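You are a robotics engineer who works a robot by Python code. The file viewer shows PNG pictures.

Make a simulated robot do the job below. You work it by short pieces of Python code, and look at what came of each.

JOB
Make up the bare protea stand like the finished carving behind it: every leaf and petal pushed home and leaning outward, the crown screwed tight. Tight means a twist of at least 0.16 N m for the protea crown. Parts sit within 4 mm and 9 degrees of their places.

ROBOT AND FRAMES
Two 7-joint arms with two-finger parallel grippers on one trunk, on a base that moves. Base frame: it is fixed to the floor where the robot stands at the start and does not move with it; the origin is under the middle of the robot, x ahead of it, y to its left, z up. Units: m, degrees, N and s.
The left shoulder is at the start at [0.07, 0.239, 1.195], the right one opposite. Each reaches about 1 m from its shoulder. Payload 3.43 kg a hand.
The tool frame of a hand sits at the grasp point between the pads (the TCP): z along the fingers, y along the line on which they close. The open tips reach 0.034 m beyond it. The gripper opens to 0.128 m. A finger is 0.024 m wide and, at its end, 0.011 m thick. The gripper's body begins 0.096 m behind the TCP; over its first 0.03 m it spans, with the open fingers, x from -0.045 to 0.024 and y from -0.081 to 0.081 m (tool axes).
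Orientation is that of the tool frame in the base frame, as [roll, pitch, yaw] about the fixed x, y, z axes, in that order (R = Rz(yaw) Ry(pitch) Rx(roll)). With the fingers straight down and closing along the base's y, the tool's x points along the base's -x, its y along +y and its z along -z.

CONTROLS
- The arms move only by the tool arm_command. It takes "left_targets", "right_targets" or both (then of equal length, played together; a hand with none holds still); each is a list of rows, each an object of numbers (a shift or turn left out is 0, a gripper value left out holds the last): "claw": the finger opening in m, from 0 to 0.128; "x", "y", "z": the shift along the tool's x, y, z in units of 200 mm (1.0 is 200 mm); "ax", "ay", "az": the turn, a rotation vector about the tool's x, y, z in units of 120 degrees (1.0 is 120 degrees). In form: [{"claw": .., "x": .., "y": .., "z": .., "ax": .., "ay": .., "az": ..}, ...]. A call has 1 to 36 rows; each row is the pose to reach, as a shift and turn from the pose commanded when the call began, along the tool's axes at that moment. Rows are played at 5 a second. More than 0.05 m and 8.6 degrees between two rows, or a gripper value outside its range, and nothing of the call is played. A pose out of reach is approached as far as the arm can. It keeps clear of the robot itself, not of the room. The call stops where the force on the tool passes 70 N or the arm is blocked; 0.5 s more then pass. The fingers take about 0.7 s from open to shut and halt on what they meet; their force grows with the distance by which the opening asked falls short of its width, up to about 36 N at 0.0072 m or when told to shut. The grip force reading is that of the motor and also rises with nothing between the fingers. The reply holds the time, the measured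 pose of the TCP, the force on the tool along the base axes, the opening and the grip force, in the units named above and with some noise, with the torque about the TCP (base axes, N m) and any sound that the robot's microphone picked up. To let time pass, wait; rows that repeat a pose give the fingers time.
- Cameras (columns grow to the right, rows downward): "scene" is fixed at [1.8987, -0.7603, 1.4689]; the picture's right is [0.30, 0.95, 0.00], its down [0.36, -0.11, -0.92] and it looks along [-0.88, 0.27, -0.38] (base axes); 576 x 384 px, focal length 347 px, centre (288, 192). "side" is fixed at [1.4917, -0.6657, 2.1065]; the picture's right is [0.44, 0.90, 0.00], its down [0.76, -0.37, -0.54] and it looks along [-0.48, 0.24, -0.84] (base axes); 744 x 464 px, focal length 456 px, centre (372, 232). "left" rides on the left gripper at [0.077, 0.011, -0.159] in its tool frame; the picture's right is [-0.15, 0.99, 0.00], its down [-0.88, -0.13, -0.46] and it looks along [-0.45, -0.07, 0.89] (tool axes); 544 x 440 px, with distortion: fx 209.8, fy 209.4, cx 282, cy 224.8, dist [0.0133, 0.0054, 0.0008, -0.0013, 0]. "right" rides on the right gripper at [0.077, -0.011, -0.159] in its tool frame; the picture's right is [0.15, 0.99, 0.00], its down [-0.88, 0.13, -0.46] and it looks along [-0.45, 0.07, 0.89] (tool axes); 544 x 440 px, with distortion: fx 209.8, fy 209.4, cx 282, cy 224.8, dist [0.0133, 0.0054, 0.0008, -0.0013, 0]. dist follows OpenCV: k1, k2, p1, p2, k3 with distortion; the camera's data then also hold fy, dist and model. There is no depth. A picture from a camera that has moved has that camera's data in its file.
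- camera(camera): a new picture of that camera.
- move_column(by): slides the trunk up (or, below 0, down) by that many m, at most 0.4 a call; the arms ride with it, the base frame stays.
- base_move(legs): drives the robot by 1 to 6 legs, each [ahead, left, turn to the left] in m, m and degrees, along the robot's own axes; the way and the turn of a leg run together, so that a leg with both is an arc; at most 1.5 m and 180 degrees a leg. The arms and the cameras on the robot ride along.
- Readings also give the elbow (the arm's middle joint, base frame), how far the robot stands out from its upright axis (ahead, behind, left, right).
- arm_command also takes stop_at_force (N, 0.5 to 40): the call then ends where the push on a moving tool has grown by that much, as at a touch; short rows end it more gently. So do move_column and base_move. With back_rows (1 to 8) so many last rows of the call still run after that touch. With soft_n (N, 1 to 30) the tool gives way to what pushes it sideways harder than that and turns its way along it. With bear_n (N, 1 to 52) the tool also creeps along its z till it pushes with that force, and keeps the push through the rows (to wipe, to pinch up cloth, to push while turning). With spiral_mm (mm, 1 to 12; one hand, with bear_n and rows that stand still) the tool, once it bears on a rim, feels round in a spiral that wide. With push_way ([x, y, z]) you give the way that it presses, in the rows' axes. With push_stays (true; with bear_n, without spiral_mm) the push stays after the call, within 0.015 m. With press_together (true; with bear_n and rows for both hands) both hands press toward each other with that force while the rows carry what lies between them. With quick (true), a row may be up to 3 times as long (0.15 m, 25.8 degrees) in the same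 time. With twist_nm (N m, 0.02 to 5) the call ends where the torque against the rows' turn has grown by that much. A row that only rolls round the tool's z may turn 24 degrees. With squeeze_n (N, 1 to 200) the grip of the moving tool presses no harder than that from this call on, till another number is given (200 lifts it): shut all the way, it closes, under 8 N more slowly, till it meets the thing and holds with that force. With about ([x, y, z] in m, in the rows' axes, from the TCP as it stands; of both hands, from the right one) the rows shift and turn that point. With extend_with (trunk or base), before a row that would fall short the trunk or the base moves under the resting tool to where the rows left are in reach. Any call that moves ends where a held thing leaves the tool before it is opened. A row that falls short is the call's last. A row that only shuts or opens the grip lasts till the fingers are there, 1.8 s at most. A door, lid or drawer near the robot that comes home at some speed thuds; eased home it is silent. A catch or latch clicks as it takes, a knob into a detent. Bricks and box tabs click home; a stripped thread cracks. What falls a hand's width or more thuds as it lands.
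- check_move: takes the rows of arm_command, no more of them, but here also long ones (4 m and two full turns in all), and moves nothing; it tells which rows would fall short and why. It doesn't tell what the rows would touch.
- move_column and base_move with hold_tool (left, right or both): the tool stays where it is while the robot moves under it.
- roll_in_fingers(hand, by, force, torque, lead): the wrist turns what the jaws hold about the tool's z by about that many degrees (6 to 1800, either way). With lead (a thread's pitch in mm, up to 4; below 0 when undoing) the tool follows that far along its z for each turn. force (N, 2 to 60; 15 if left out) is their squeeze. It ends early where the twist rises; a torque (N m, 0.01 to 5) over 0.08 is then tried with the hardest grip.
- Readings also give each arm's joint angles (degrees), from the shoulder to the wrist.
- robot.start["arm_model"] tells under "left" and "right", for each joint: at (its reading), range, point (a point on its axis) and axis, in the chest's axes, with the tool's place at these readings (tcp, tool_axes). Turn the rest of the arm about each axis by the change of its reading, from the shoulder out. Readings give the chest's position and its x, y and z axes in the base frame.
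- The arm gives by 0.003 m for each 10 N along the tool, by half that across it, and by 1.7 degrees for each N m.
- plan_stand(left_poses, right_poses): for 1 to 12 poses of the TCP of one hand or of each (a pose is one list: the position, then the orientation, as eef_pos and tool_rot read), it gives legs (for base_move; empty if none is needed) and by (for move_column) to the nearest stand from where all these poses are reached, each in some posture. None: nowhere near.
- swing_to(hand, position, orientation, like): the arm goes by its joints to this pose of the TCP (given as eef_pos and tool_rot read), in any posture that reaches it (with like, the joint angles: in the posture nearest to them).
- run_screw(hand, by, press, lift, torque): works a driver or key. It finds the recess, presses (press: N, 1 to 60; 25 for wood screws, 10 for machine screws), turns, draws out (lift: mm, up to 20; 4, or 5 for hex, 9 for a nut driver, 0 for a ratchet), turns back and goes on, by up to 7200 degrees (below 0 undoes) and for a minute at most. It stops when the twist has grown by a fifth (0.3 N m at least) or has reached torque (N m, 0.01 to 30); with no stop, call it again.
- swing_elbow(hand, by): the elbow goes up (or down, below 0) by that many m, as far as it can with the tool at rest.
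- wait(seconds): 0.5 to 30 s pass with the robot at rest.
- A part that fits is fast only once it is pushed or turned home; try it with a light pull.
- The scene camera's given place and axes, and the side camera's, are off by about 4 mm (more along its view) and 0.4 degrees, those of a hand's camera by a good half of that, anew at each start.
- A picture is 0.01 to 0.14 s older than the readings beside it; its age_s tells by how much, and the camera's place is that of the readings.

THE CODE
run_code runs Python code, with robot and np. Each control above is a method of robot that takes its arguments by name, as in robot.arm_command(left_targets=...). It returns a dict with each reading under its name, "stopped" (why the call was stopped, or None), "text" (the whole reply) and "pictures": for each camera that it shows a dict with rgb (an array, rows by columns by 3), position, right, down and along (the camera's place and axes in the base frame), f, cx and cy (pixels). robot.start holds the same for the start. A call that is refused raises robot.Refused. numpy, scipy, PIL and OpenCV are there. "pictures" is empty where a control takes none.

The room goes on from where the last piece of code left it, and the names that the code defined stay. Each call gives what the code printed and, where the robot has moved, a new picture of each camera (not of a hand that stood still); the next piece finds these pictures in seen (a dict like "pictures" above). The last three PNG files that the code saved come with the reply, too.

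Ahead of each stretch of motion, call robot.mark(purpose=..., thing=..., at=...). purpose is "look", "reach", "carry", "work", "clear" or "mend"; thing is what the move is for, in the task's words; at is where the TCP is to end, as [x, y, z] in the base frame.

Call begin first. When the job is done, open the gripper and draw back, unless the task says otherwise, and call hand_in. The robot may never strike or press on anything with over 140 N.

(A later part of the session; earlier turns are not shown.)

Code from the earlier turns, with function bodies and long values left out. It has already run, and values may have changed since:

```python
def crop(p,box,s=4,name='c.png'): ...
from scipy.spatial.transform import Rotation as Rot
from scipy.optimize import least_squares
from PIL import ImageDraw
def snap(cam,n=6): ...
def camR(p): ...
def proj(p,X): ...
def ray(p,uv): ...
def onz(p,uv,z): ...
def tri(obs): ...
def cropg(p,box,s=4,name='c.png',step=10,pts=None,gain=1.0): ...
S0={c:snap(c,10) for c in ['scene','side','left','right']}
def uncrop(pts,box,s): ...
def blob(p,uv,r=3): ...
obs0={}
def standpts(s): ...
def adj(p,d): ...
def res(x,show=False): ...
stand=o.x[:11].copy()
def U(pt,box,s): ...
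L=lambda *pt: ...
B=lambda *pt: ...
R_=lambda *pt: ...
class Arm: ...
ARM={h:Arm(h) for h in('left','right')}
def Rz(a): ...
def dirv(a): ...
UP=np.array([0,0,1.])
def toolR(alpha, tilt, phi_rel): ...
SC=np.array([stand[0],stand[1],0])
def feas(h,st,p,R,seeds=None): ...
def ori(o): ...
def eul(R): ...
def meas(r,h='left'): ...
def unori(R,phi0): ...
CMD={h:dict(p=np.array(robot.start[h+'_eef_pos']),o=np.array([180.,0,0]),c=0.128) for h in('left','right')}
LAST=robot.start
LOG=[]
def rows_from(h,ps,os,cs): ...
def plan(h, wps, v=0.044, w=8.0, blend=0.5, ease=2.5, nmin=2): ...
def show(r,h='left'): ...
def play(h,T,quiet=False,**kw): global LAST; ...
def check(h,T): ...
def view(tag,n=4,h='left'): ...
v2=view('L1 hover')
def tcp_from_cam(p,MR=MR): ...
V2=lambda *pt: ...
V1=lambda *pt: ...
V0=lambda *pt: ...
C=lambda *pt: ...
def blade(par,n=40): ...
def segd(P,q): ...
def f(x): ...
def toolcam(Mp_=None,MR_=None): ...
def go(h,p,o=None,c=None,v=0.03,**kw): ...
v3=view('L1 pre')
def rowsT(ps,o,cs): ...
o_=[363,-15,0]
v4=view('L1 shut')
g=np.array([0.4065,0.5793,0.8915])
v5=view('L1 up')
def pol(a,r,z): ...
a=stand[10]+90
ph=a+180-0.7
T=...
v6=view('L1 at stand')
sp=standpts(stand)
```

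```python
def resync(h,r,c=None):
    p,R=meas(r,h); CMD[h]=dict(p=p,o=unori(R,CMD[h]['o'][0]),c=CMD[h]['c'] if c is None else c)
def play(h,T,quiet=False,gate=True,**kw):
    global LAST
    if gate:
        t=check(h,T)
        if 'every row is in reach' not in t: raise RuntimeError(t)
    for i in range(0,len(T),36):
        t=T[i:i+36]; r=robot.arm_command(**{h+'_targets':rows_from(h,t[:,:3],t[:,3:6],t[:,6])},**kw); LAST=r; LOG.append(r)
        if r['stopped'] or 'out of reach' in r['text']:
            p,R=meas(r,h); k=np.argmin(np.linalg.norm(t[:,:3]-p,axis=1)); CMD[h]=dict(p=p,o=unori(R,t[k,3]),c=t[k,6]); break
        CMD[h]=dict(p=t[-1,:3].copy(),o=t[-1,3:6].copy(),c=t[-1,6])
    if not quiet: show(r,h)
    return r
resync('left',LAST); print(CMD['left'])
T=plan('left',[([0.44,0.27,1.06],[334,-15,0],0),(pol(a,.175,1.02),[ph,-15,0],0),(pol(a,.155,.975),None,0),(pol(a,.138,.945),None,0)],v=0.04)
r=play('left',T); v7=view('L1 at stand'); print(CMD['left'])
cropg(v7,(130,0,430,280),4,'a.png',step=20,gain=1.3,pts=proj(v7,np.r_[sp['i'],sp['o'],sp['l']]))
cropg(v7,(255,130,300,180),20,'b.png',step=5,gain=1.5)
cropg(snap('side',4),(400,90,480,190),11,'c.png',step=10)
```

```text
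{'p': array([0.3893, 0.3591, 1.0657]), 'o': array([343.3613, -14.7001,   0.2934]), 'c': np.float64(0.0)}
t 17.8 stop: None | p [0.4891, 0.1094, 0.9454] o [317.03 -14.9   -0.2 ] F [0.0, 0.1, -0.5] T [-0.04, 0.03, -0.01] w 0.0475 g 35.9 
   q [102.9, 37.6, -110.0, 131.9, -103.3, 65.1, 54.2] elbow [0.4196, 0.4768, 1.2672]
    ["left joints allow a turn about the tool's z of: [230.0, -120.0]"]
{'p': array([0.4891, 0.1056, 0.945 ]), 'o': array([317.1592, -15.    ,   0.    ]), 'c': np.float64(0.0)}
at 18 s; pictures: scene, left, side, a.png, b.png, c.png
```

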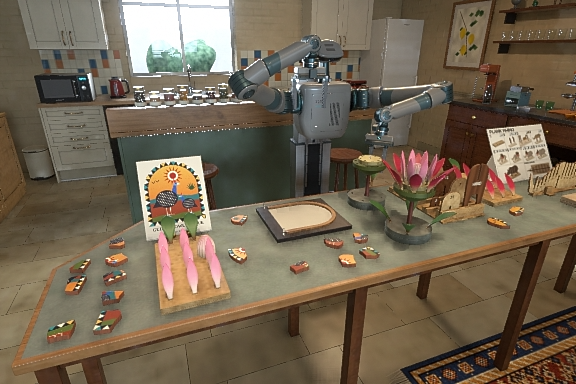

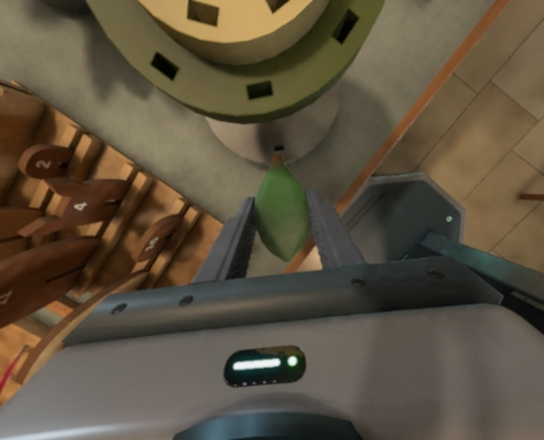

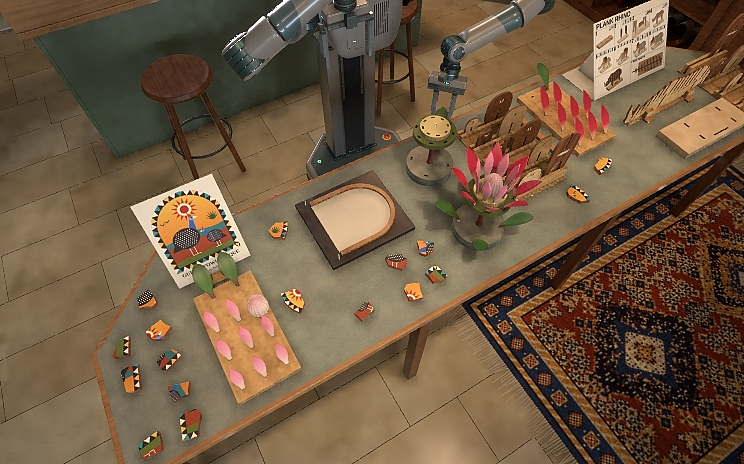

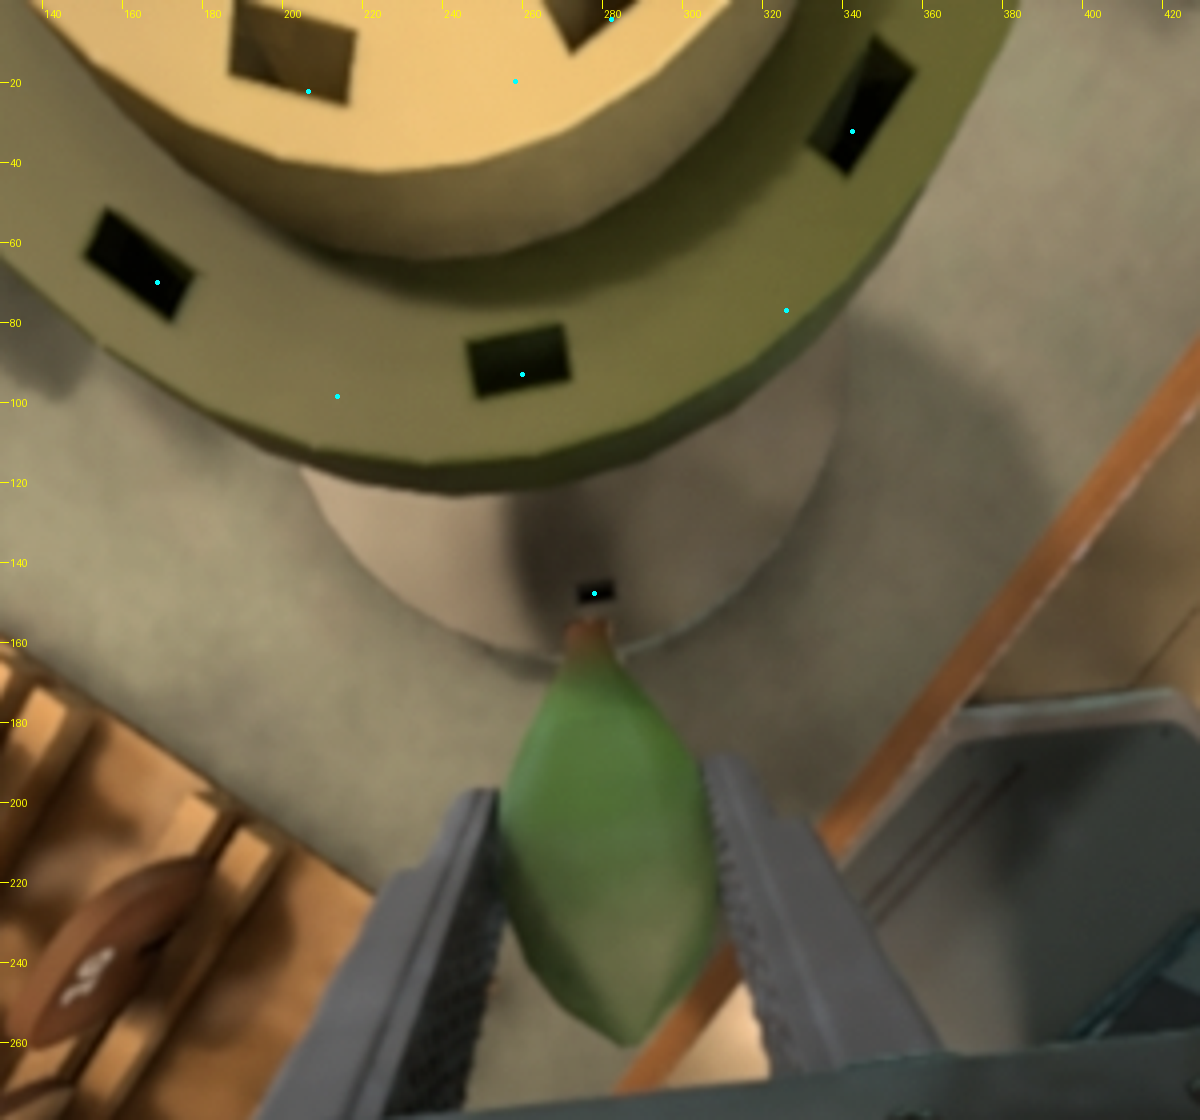

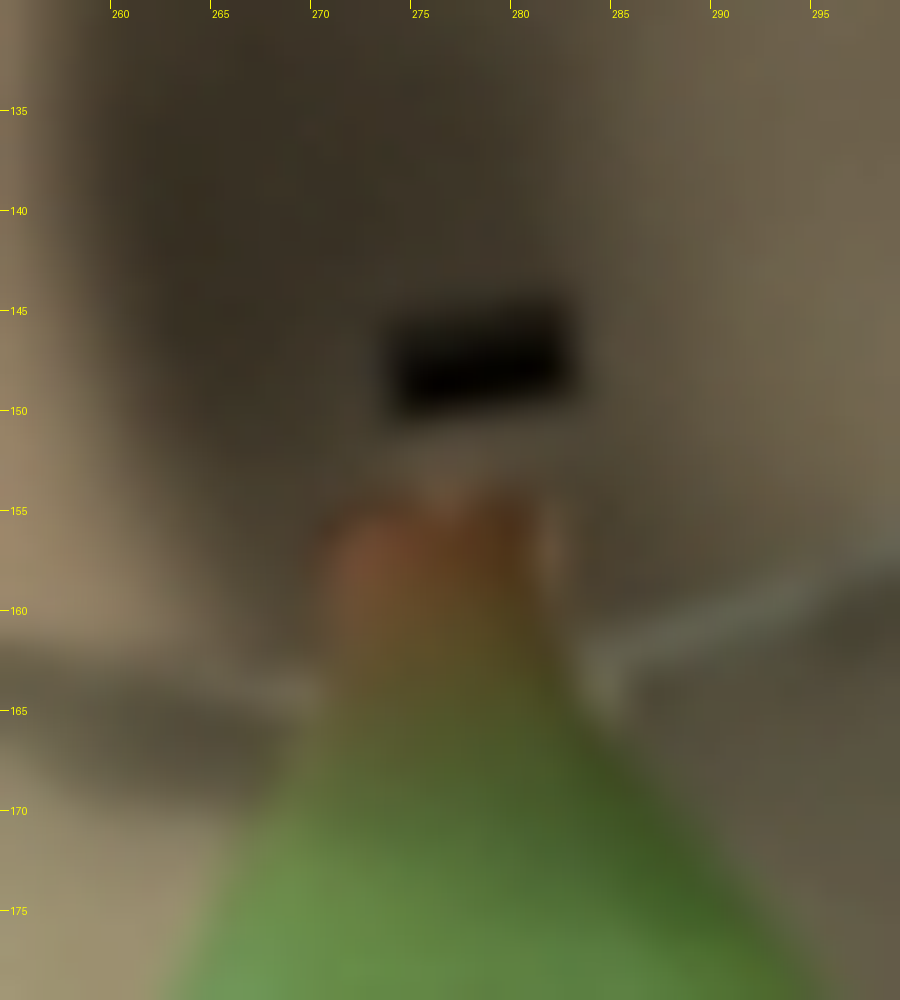

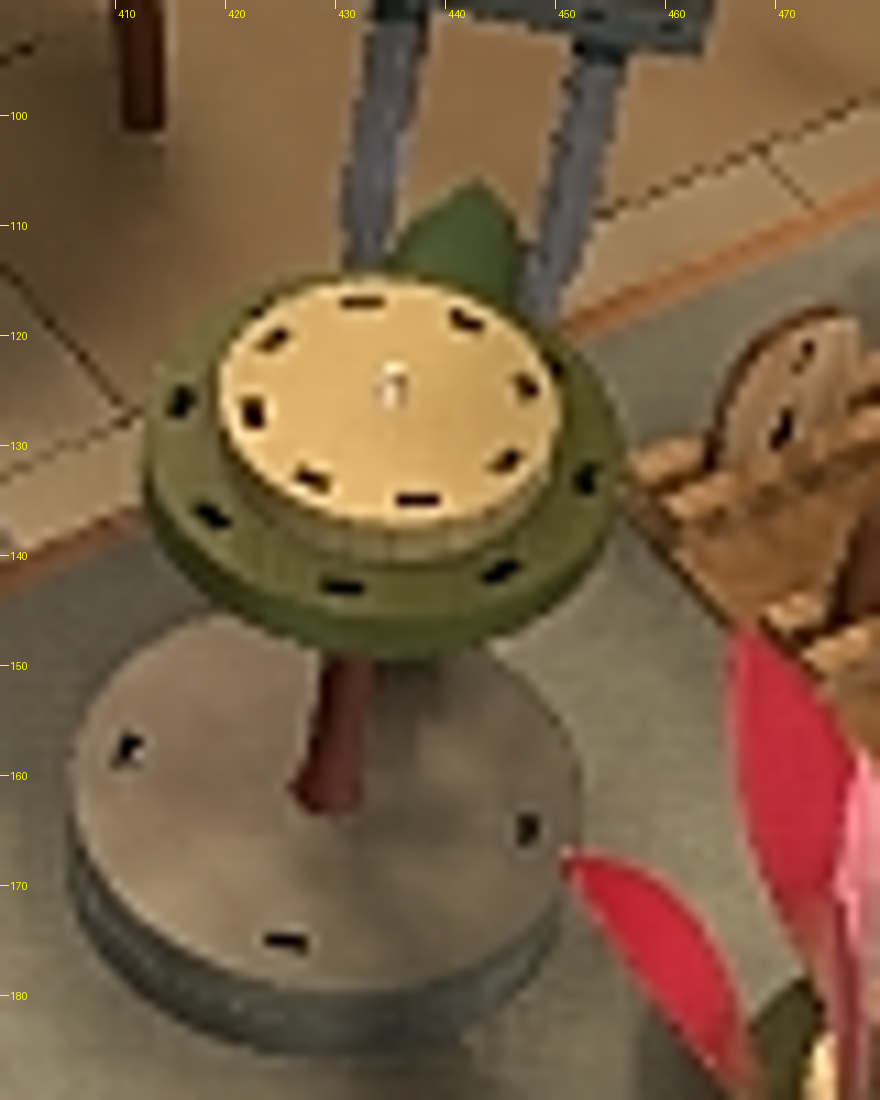

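```python
from scipy.ndimage import map_coordinates, gaussian_filter
# stand model: centre, phase, rings (r,z,w,t)
SM=dict(c=np.array([0.5914,0.013]),ph=3.4,i=[0.0426,1.0147,0.0125,0.007],o=[0.063,0.9979,0.0125,0.007],l=[0.0682,0.8397,0.0125,0.007])
OFF={'i':(22.5,45),'o':(0,45),'l':(45,90)}
def slot_az(k,j,M=None): M=M or SM; return M['ph']+OFF[k][0]+OFF[k][1]*j
def slot_c(k,j,M=None):
    M=M or SM; return np.r_[M['c'],M[k][1]]+M[k][0]*dirv(slot_az(k,j,M))
def slot_rect(k,j,M=None):
    M=M or SM; a=slot_az(k,j,M); c=slot_c(k,j,M); u=dirv(a)*M[k][3]/2; t=dirv(a+90)*M[k][2]/2
    return np.array([c+u+t,c-u+t,c-u-t,c+u-t])
def lum(p):
    if 'lum' not in p: p['lum']=(p['rgb'].astype(float)/255)@np.array([.4,.45,.15])
    return p['lum']
def samp(g,uv): return map_coordinates(g,[uv[...,1],uv[...,0]],order=1,mode='nearest')
def edge_obs(p,cam,slots,rad=2.0,M=None,minc=0.18):
    g=lum(p); out=[]; ds=np.arange(-rad-1,rad+1.01,0.25)
    for k,j in slots:
        Q=proj(cam,slot_rect(k,j,M)); cen=Q.mean(0)
        for e in range(4):
            a,b=Q[e],Q[(e+1)%4]; Ln=np.linalg.norm(b-a); d=(b-a)/Ln; n=np.array([d[1],-d[0]]); n*=np.sign(n@((a+b)/2-cen))
            ts=[.5] if Ln<9 else np.linspace(2.5/Ln,1-2.5/Ln,int(min(5,Ln//4)))
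            for t in ts:
                m=a+(b-a)*t
                if not(3<m[0]<540 and 3<m[1]<436): continue
                pr=np.mean([samp(g,m+s*d+ds[:,None]*n) for s in(-.8,0,.8)],0); gr=pr[4:]-pr[:-4]; dd=ds[2:-2]
                i=np.argmax(gr)
                if i<2 or i>len(gr)-3: continue
                lo,hi=pr[max(0,i-3)],pr[min(len(pr)-1,i+7)]
                if (hi-lo)/(hi+1e-3)<minc: continue
                w=np.clip(gr-0.5*gr[i],0,None)*(np.abs(dd-dd[i])<1.6)
                out.append((k,j,e,m+n*(w@dd)/w.sum()))
    return out
def edge_res(cam,obs,M=None,bias=0):
    r=[]; cache={}
    for k,j,e,uv in obs:
        if (k,j) not in cache: cache[k,j]=proj(cam,slot_rect(k,j,M))
        Q=cache[k,j]; a,b=Q[e],Q[(e+1)%4]; d=(b-a)/np.linalg.norm(b-a); n=np.array([d[1],-d[0]]); n*=np.sign(n@((a+b)/2-Q.mean(0)))
        r.append(n@(uv-a)-bias)
    return np.array(r)
def drawslots(p,cam,box,s,name,slots,obs=None,M=None,gain=1.3,extra=None):
    im=cropg(p,box,s,name,step=20,gain=gain); d=ImageDraw.Draw(im); f=lambda Q:[((u-box[0]+.5)*s,(v-box[1]+.5)*s) for u,v in Q]
    for k,j in slots:
        Q=f(proj(cam,slot_rect(k,j,M))); d.line(Q+Q[:1],fill='cyan')
    for o in obs or []:
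        (x,y),=f([o[3]]); d.ellipse([x-1.5,y-1.5,x+1.5,y+1.5],fill='red')
    for Q in extra or []: d.line(f(Q),fill='yellow')
    im.save(name)
# hand-picked corners to start from
cor={('o',2):[(106,206),(198,272),(172,323),(81,257)],('o',3):[(465,341),(563,322),(573,379),(475,400)],('o',4):[(875,35),(917,71),(846,177),(806,144)],('i',2):[(228,74),(349,106),(358,31)],('i',3):[(572,55)]}
for k,v in cor.items():
    Q=np.array([onz(v7,q,SM[k[0]][1]) for q in uncrop(v,(130,0),4)]); print(k,Q.mean(0),slot_c(*k),np.linalg.norm(np.diff(Q,axis=0),axis=1))
def pack(M): return np.r_[M['c'],M['ph'],M['i'],M['o'],M['l']]
def unpack(x): return dict(c=x[:2].copy(),ph=x[2],i=list(x[3:7]),o=list(x[7:11]),l=list(x[11:15]))
def f(x):
    M=unpack(x[:15]); r=[]; cam=adj(v7,x[15:21])
    for k,v in cor.items():
        Q=proj(cam,slot_rect(*k,M))
        for q in uncrop(v,(130,0),4): e=Q-q; r+=list(e[np.argmin((e**2).sum(1))]/0.4)
    r+=list((proj(cam,slot_c('l',1,M))[0]-[278.4,147.5])/0.2)
    r+=list(x[15:18]/.0015)+list(x[18:21]/np.radians(.2))
    for n,c in enumerate(['side','right','left']):
        d=x[21+6*n:27+6*n]; p=adj(S0[c],d)
        for k in 'iol':
            Uu=proj(p,np.array([slot_c(k,j,M) for j in range(4 if k=='l' else 8)]))
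            for uv in obs0[c][k]: e=Uu-uv; r+=list(e[np.argmin((e**2).sum(1))]/0.25)
        ff=1 if c=='side' else .55; r+=list(d[:3]/(.003*ff))+list(d[3:]/np.radians(.3*ff))
    r+=[(x[13]-x[9])*1e3,(x[14]-x[10])*1e3]
    return np.array(r)
o=least_squares(f,np.r_[pack(SM),np.zeros(24)],loss='soft_l1',x_scale='jac'); SM=unpack(o.x[:15]); print(SM,o.x[15:21]*[1e3,1e3,1e3,57.3,57.3,57.3],np.abs(o.fun).mean())
c7=adj(v7,o.x[15:21]); sl=[('o',2),('o',3),('o',4),('i',2),('i',3),('l',1)]
ob=edge_obs(v7,c7,sl); print(edge_res(c7,ob).round(2))
drawslots(v7,c7,(140,0,380,180),5,'a.png',sl,ob)
```

```text
('o', 2) [0.5905 0.0757 0.9979] [0.5877 0.0759 0.9979] [0.013  0.0071 0.0131]
('o', 3) [0.5456 0.0539 0.9979] [0.5443 0.0548 0.9979] [0.013  0.0067 0.0132]
('o', 4) [0.5294 0.0069 0.9979] [0.5285 0.0093 0.9979] [0.0064 0.0129 0.0062]
('i', 2) [0.5733 0.0495 1.0147] [0.5728 0.0513 1.0147] [0.0129 0.0065]
('i', 3) [0.5525 0.0316 1.0147] [0.5511 0.0269 1.0147] []
{'c': array([0.5907, 0.0127]), 'ph': np.float64(3.4323092723917483), 'i': [np.float64(0.042015366073261666), np.float64(1.0181674979561999), np.float64(0.012363405887337312), np.float64(-0.006235263602099019)], 'o': [np.float64(0.06278139688723278), np.float64(1.0011702211057492), np.float64(0.012528216424937363), np.float64(0.006431685026588146)], 'l': [np.float64(0.06762550496774815), np.float64(0.8421795850829928), np.float64(0.012528216424937363), np.float64(0.006431685026588145)]} [-0.5126  0.0074 -1.0953 -0.1962 -0.0233 -0.0171] 0.55883881035066
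[-0.2  -0.32 -0.22  0.27  0.3   0.12  0.05 -0.17 -0.08 -0.15 -0.21  0.58  0.52  0.53  0.54  0.59 -0.23 -0.1  -0.06 -0.18 -0.08 -0.06 -0.03 -0.11  0.17  0.17
  0.02  0.39  0.31  0.23  0.29  0.37 -0.05 -0.04  0.   -0.18 -0.34  0.02 -0.11 -0.02  0.12 -0.26 -0.24 -0.25 -0.23 -0.3  -0.23 -0.1  -0.05 -0.04 -0.22 -0.09
  0.3   0.31  0.28  0.08  0.24 -0.25 -0.13  0.    0.34  0.37  0.29 -0.17 -0.17  0.19  0.11  0.24 -0.16 -0.55 -0.56 -0.63 -0.24 -0.13]
at 18 s; pictures: a.png
```

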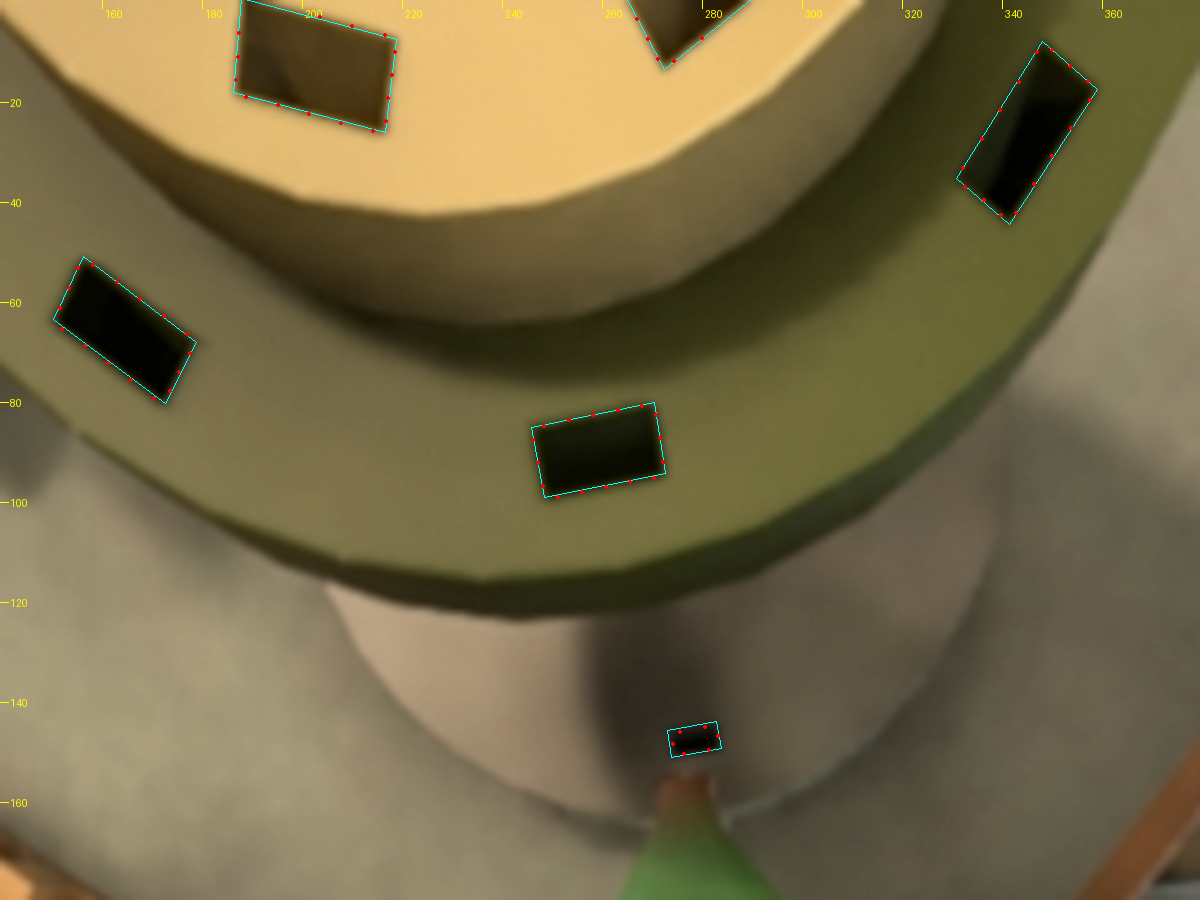

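```python
SM['i'][3]=abs(SM['i'][3])
def pnp(p,slots,init=None,prior=(.002,.25),iters=3,rad=2.5,verbose=True):
    d=np.zeros(6) if init is None else np.array(init,float); b=0
    for it in range(iters):
        ob=edge_obs(p,adj(p,d),slots,rad=rad if it==0 else 1.75)
        o=least_squares(lambda x:np.r_[edge_res(adj(p,x[:6]),ob,None,x[6])/0.3,x[:3]/prior[0],x[3:6]/np.radians(prior[1]),x[6]/.3],np.r_[d,b],loss='soft_l1',x_scale=[1e-3]*3+[3e-3]*3+[.3]); d=o.x[:6]; b=o.x[6]
    cam=adj(p,d); e=edge_res(cam,ob,None,b)
    if verbose: print('pnp',len(ob),'pts rms',e.std().round(2),'med',np.median(np.abs(e)).round(2),'bias',round(b,2),'d',(d*[1e3,1e3,1e3,57.3,57.3,57.3]).round(2))
    p['fit']=cam; p['d']=d; p['ob']=ob; return cam
c7=pnp(v7,sl,init=o.x[15:21])
root=onz(v4,(276.7,157.3),0.8195); tip=onz(v4,(286.3,261.2),0.893); print(root,tip,np.degrees(np.arctan2(*(tip-root)[1::-1]))%360)
# part frame in the camera frame
HELD=dict(p=camR(v4)@(root-v4['position']),R=camR(v4)@Rz(183.2))
def part_world(cam): return cam['position']+camR(cam).T@HELD['p'],camR(cam).T@HELD['R']
def err(cam,k,j,h):
    p,R=part_world(cam); a=slot_az(k,j); Rs=Rz(a)
    e=slot_c(k,j)+h*UP-p; rv=np.degrees(Rot.from_matrix(Rs@R.T).as_rotvec())
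    print('to go (radial,tangential,up) mm',(Rs.T@e*1e3).round(2),'turn',(Rs.T@rv).round(2)); return e,rv
def corrected(cam,k,j,h,rot=True):
    e,rv=err(cam,k,j,h); p,R=part_world(cam); t,_=tcp_from_cam(cam)
    dR=Rot.from_rotvec(np.radians(rv)*(1 if rot else 0)).as_matrix()
    tn=p+e+dR@(t-p); return CMD['left']['p']+tn-t,unori(dR@ori(CMD['left']['o']),CMD['left']['o'][0])
pt,ot=corrected(c7,'l',1,0.021); print(pt,ot)
```

```text
pnp 74 pts rms 0.25 med 0.16 bias -0.01 d [-0.56 -0.06 -1.23 -0.19 -0.07 -0.05]
[0.4637 0.5834 0.8195] [0.3685 0.5784 0.893 ] 183.0457666901542
to go (radial,tangential,up) mm [-14.37   2.76  -9.15] turn [-0.33 -0.07  1.58]
[0.4967 0.0924 0.9359] [318.6949 -14.9274  -0.336 ]
at 18 s; pictures: none, as the robot has not moved
```

```python
r=go('left',pt,ot,0,v=0.01); v8=view('L1 over')
def coarse(p,slots,rng=0.005,step=0.001,d0=None):
    g=gaussian_filter(lum(p),0.7); best=None; d0=np.zeros(6) if d0 is None else np.array(d0,float); cam=adj(p,d0)
    ins=[];outs=[]
    for k,j in slots:
        Q=slot_rect(k,j); c=Q.mean(0); a=slot_az(k,j); u=dirv(a); t=dirv(a+90); w,th=SM[k][2]/2,SM[k][3]/2
        ins.append([c+x*u*th+y*t*w for x,y in[(0,0),(.6,.7),(-.6,.7),(.6,-.7),(-.6,-.7)]]); outs.append([c+x*u*th+y*t*w for x,y in[(1.6,0),(-1.6,0),(0,1.35),(0,-1.35),(0,1.35)]])
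    ins=np.array(ins).reshape(-1,3); outs=np.array(outs).reshape(-1,3); rr=np.arange(-rng,rng+1e-9,step)
    D=np.array(np.meshgrid(rr,rr,rr)).reshape(3,-1).T
    a=samp(g,proj(cam,(ins[None]-D[:,None]).reshape(-1,3))).reshape(len(D),-1); b=samp(g,proj(cam,(outs[None]-D[:,None]).reshape(-1,3))).reshape(len(D),-1)
    sc_=((b-a)/(a+b+.02)).mean(1); i=np.argmax(sc_); return d0+np.r_[D[i],0,0,0]
def locate(p,slots,d0=None,**kw): return pnp(p,slots,init=coarse(p,slots,d0=d0),**kw)
sl8=[('o',2),('o',3),('o',4),('i',2),('i',3)]
c8=locate(v8,sl8); err(c8,'l',1,0.021)
drawslots(v8,c8,(130,0,400,200),4.5,'a.png',sl8+[('l',1)],v8['ob'])
cropg(v8,(255,130,300,180),20,'b.png',step=5,gain=1.8,pts=proj(c8,slot_rect('l',1)))
```

```text
t 18.9 stop: None | p [0.4973, 0.0967, 0.9369] o [318.48 -15.    -0.59] F [0.2, -0.6, -0.5] T [0.02, -0.01, 0.02] w 0.0475 g 35.8 
   q [101.5, 34.9, -109.9, 129.9, -104.8, 65.7, 56.8] elbow [0.4326, 0.4599, 1.262]
    ["left joints allow a turn about the tool's z of: [240.0, -120.0]"]
pnp 84 pts rms 0.24 med 0.16 bias 0.07 d [-1.69  1.24 -0.98 -0.46 -0.1   0.02]
to go (radial,tangential,up) mm [ 2.34  0.71 -0.21] turn [ 0.18 -0.28  0.08]
at 19 s; pictures: scene, left, side, a.png, b.png
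```

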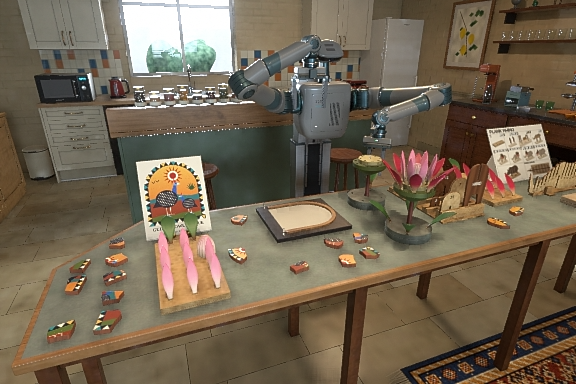

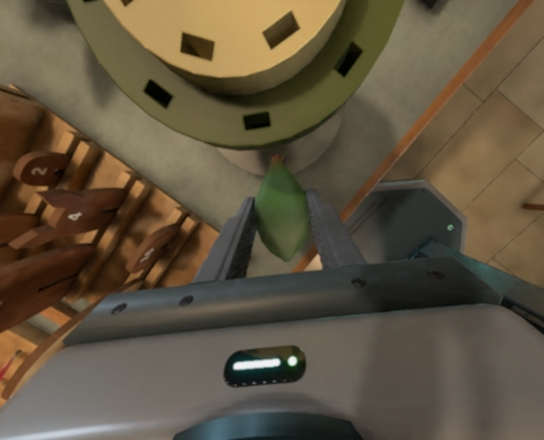

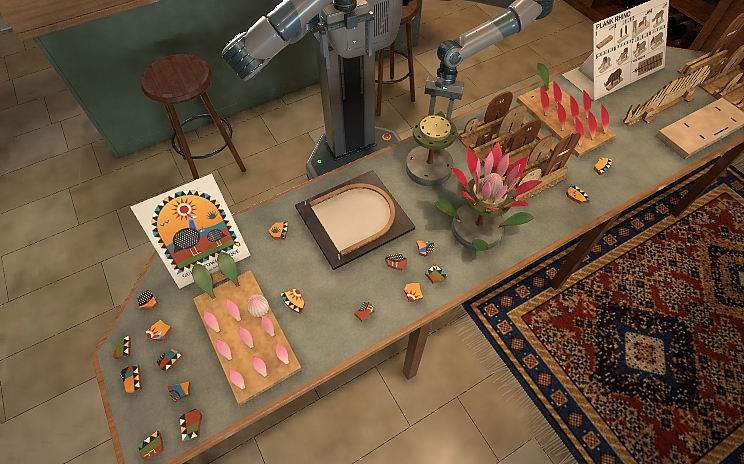

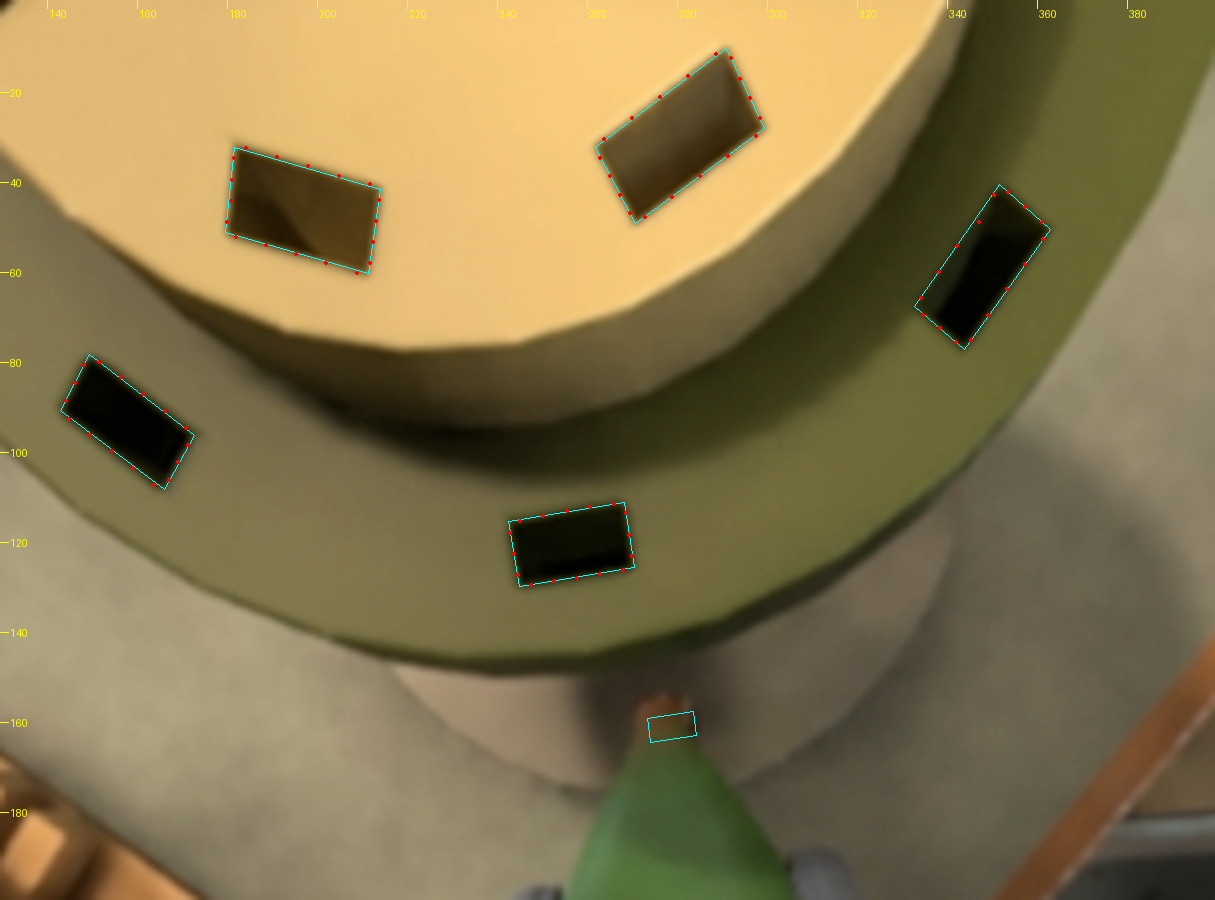

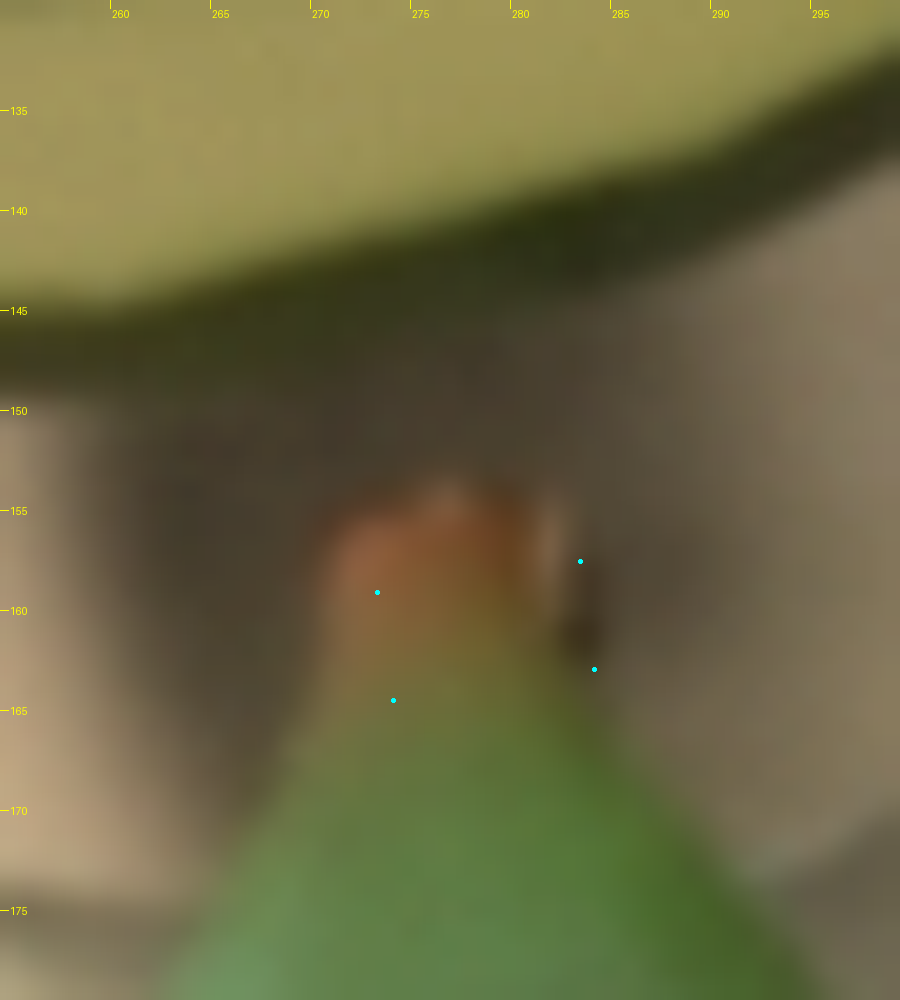

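```python
robot.mark(purpose='work',thing='leaf',at=[0.496,0.098,0.915])
pt,ot=corrected(c8,'l',1,0.021,rot=False)
r=play('left',rowsT([pt,pt-.002*UP,pt-.005*UP,pt-.008*UP,pt-.011*UP],ot,[0]*5),stop_at_force=3.5); v9=view('L1 in')
c9=locate(v9,sl8); err(c9,'l',1,0.0)
cropg(v9,(200,110,360,270),7,'a.png',step=10,gain=1.3)
cropg(v9,(255,130,300,180),20,'b.png',step=5,gain=1.8,pts=proj(c9,slot_rect('l',1)))
```

```text
to go (radial,tangential,up) mm [ 2.34  0.71 -0.21] turn [ 0.18 -0.28  0.08]
t 20.4 stop: None | p [0.4967, 0.0968, 0.9247] o [318.51 -15.    -0.78] F [0.3, -0.5, 0.7] T [-0.01, -0.01, 0.01] w 0.0475 g 36.4 
   q [101.7, 34.6, -111.0, 130.2, -105.6, 64.9, 57.5] elbow [0.434, 0.4568, 1.2576]
    ["left joints allow a turn about the tool's z of: [240.0, -120.0]"]
pnp 80 pts rms 0.26 med 0.16 bias 0.07 d [-1.33  1.06 -0.4  -0.4  -0.15 -0.13]
to go (radial,tangential,up) mm [  0.66  -0.21 -10.  ] turn [ 0.23 -0.26  0.06]
at 20 s; pictures: scene, left, side, a.png, b.png
```

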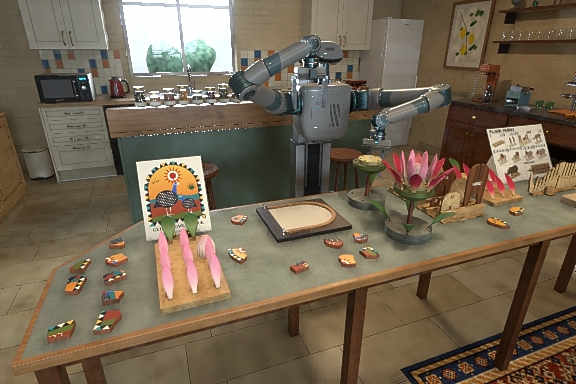

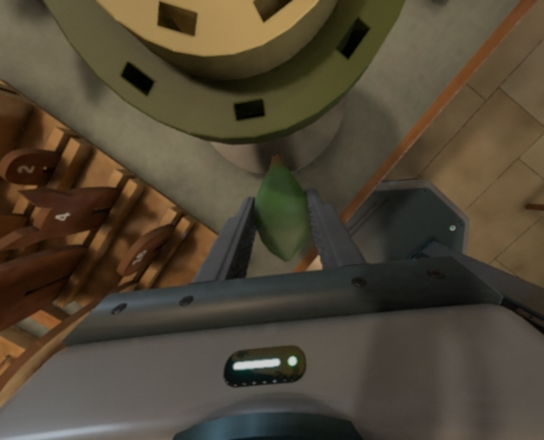

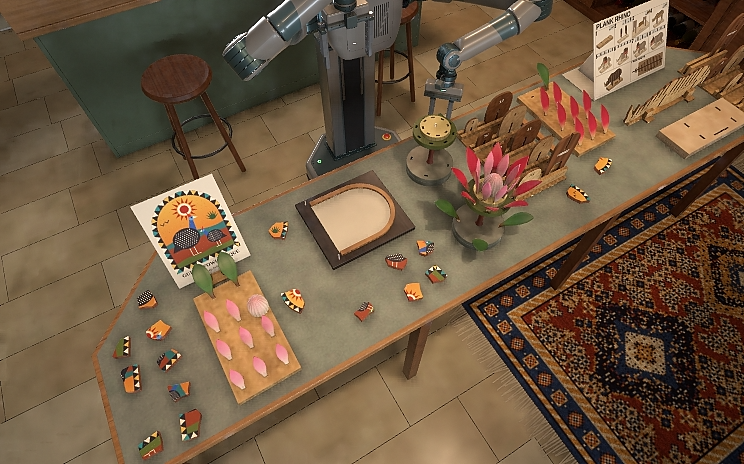

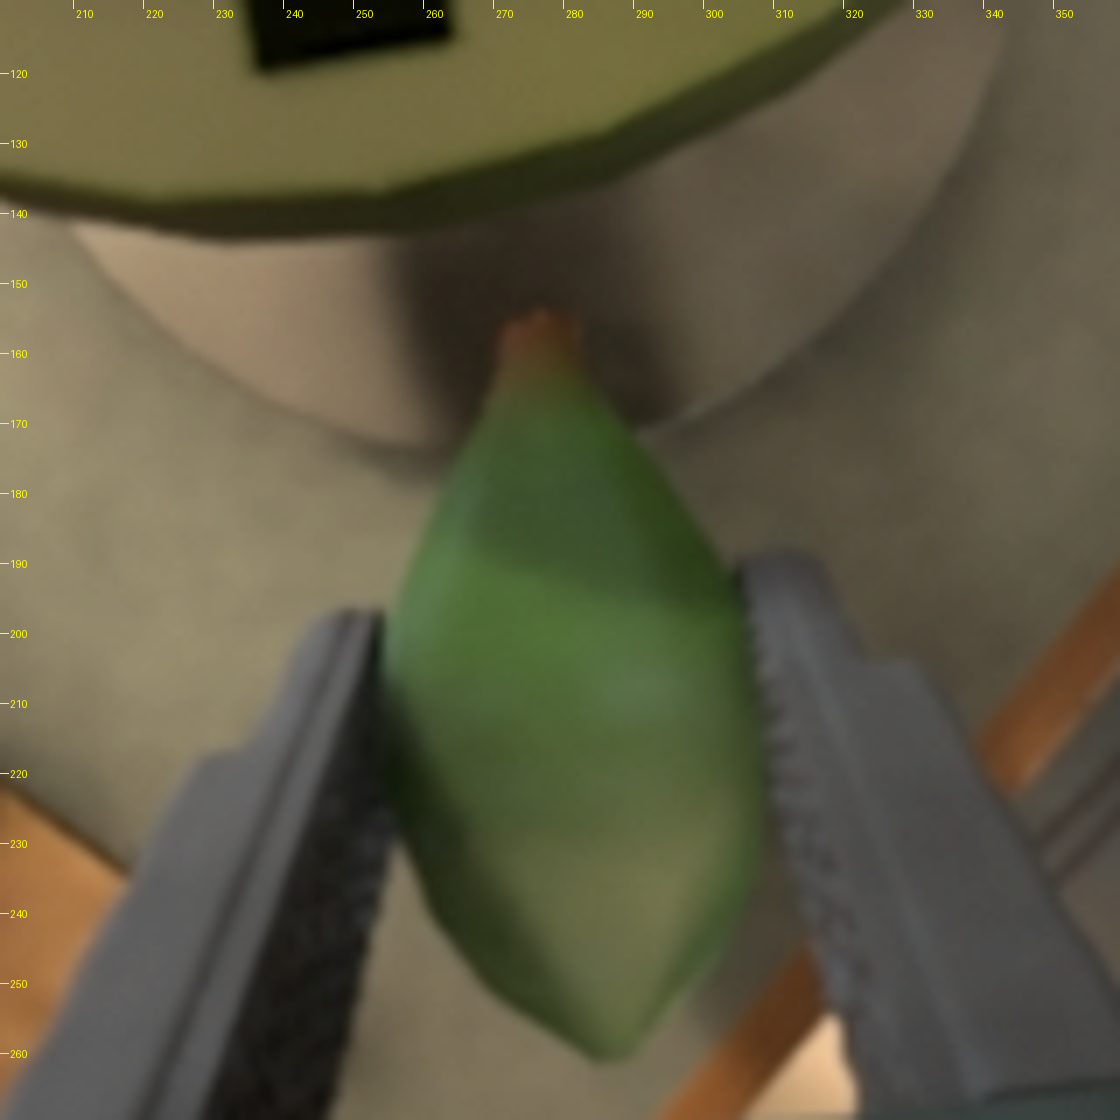

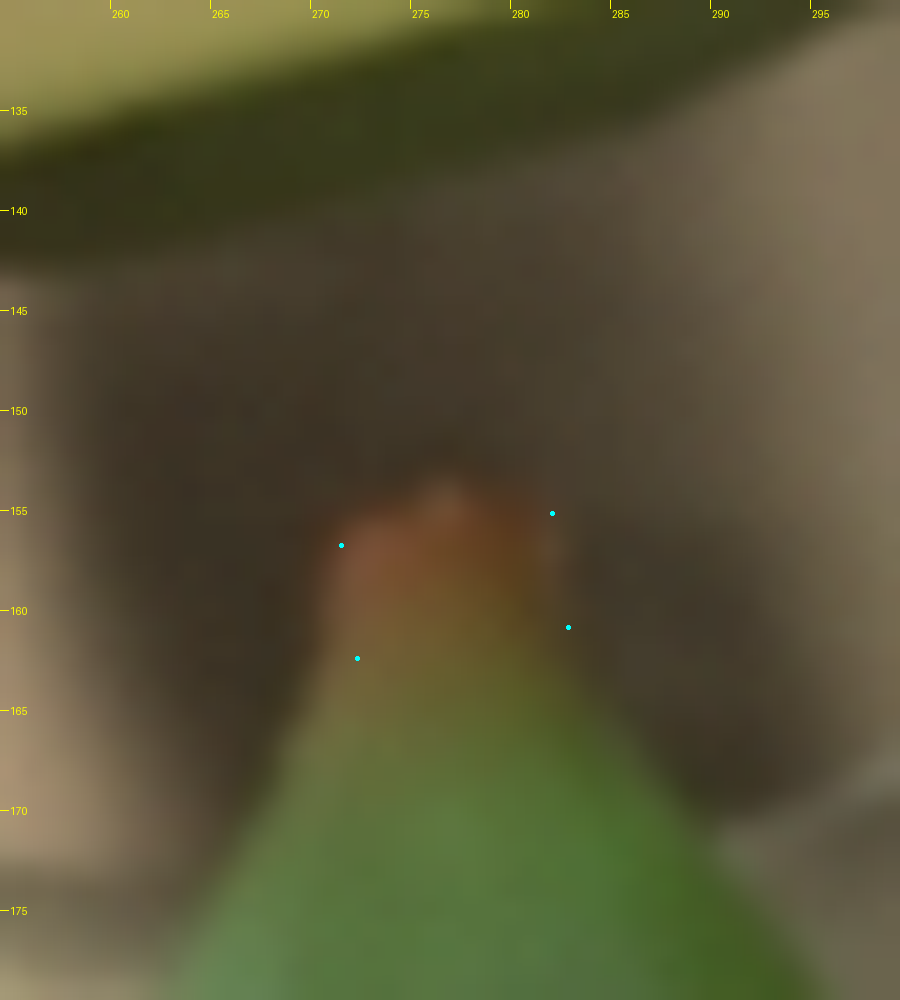

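```python
pt=CMD['left']['p']+0.0005*dirv(a)
r=play('left',rowsT([pt-d*UP for d in(.003,.006,.008,.010,.012,.014)],ot,[0]*6),stop_at_force=7); v10=view('L1 push')
print(r['text'].split('\n')[0:2])
c10=locate(v10,sl8); err(c10,'l',1,0.0)
cropg(v10,(200,110,360,270),7,'a.png',step=10,gain=1.3)
cropg(v10,(255,130,300,180),20,'b.png',step=5,gain=1.8,pts=proj(c10,slot_rect('l',1)))
cropg(snap('scene',6),(338,145,398,215),14,'c.png')
```

```text
t 22.2 stop: None | p [0.4959, 0.0969, 0.9133] o [318.82 -15.1   -0.88] F [1.1, 3.4, 3.4] T [0.08, -0.14, 0.11] w 0.0474 g 35.3 
   q [100.1, 34.4, -111.5, 130.2, -107.9, 64.9, 58.7] elbow [0.4378, 0.4602, 1.2474]
    ["left joints allow a turn about the tool's z of: [240.0, -120.0]"]
['time: 22.2', 'left_eef_pos: [0.4959, 0.0969, 0.9133]']
pnp 46 pts rms 0.26 med 0.15 bias 0.04 d [-1.51 -1.09 -1.72  0.03 -0.24 -0.18]
to go (radial,tangential,up) mm [-0.73  0.03  2.31] turn [ 0.61 -0.07 -0.23]
at 22 s; pictures: scene, left, side, a.png, b.png, c.png
```

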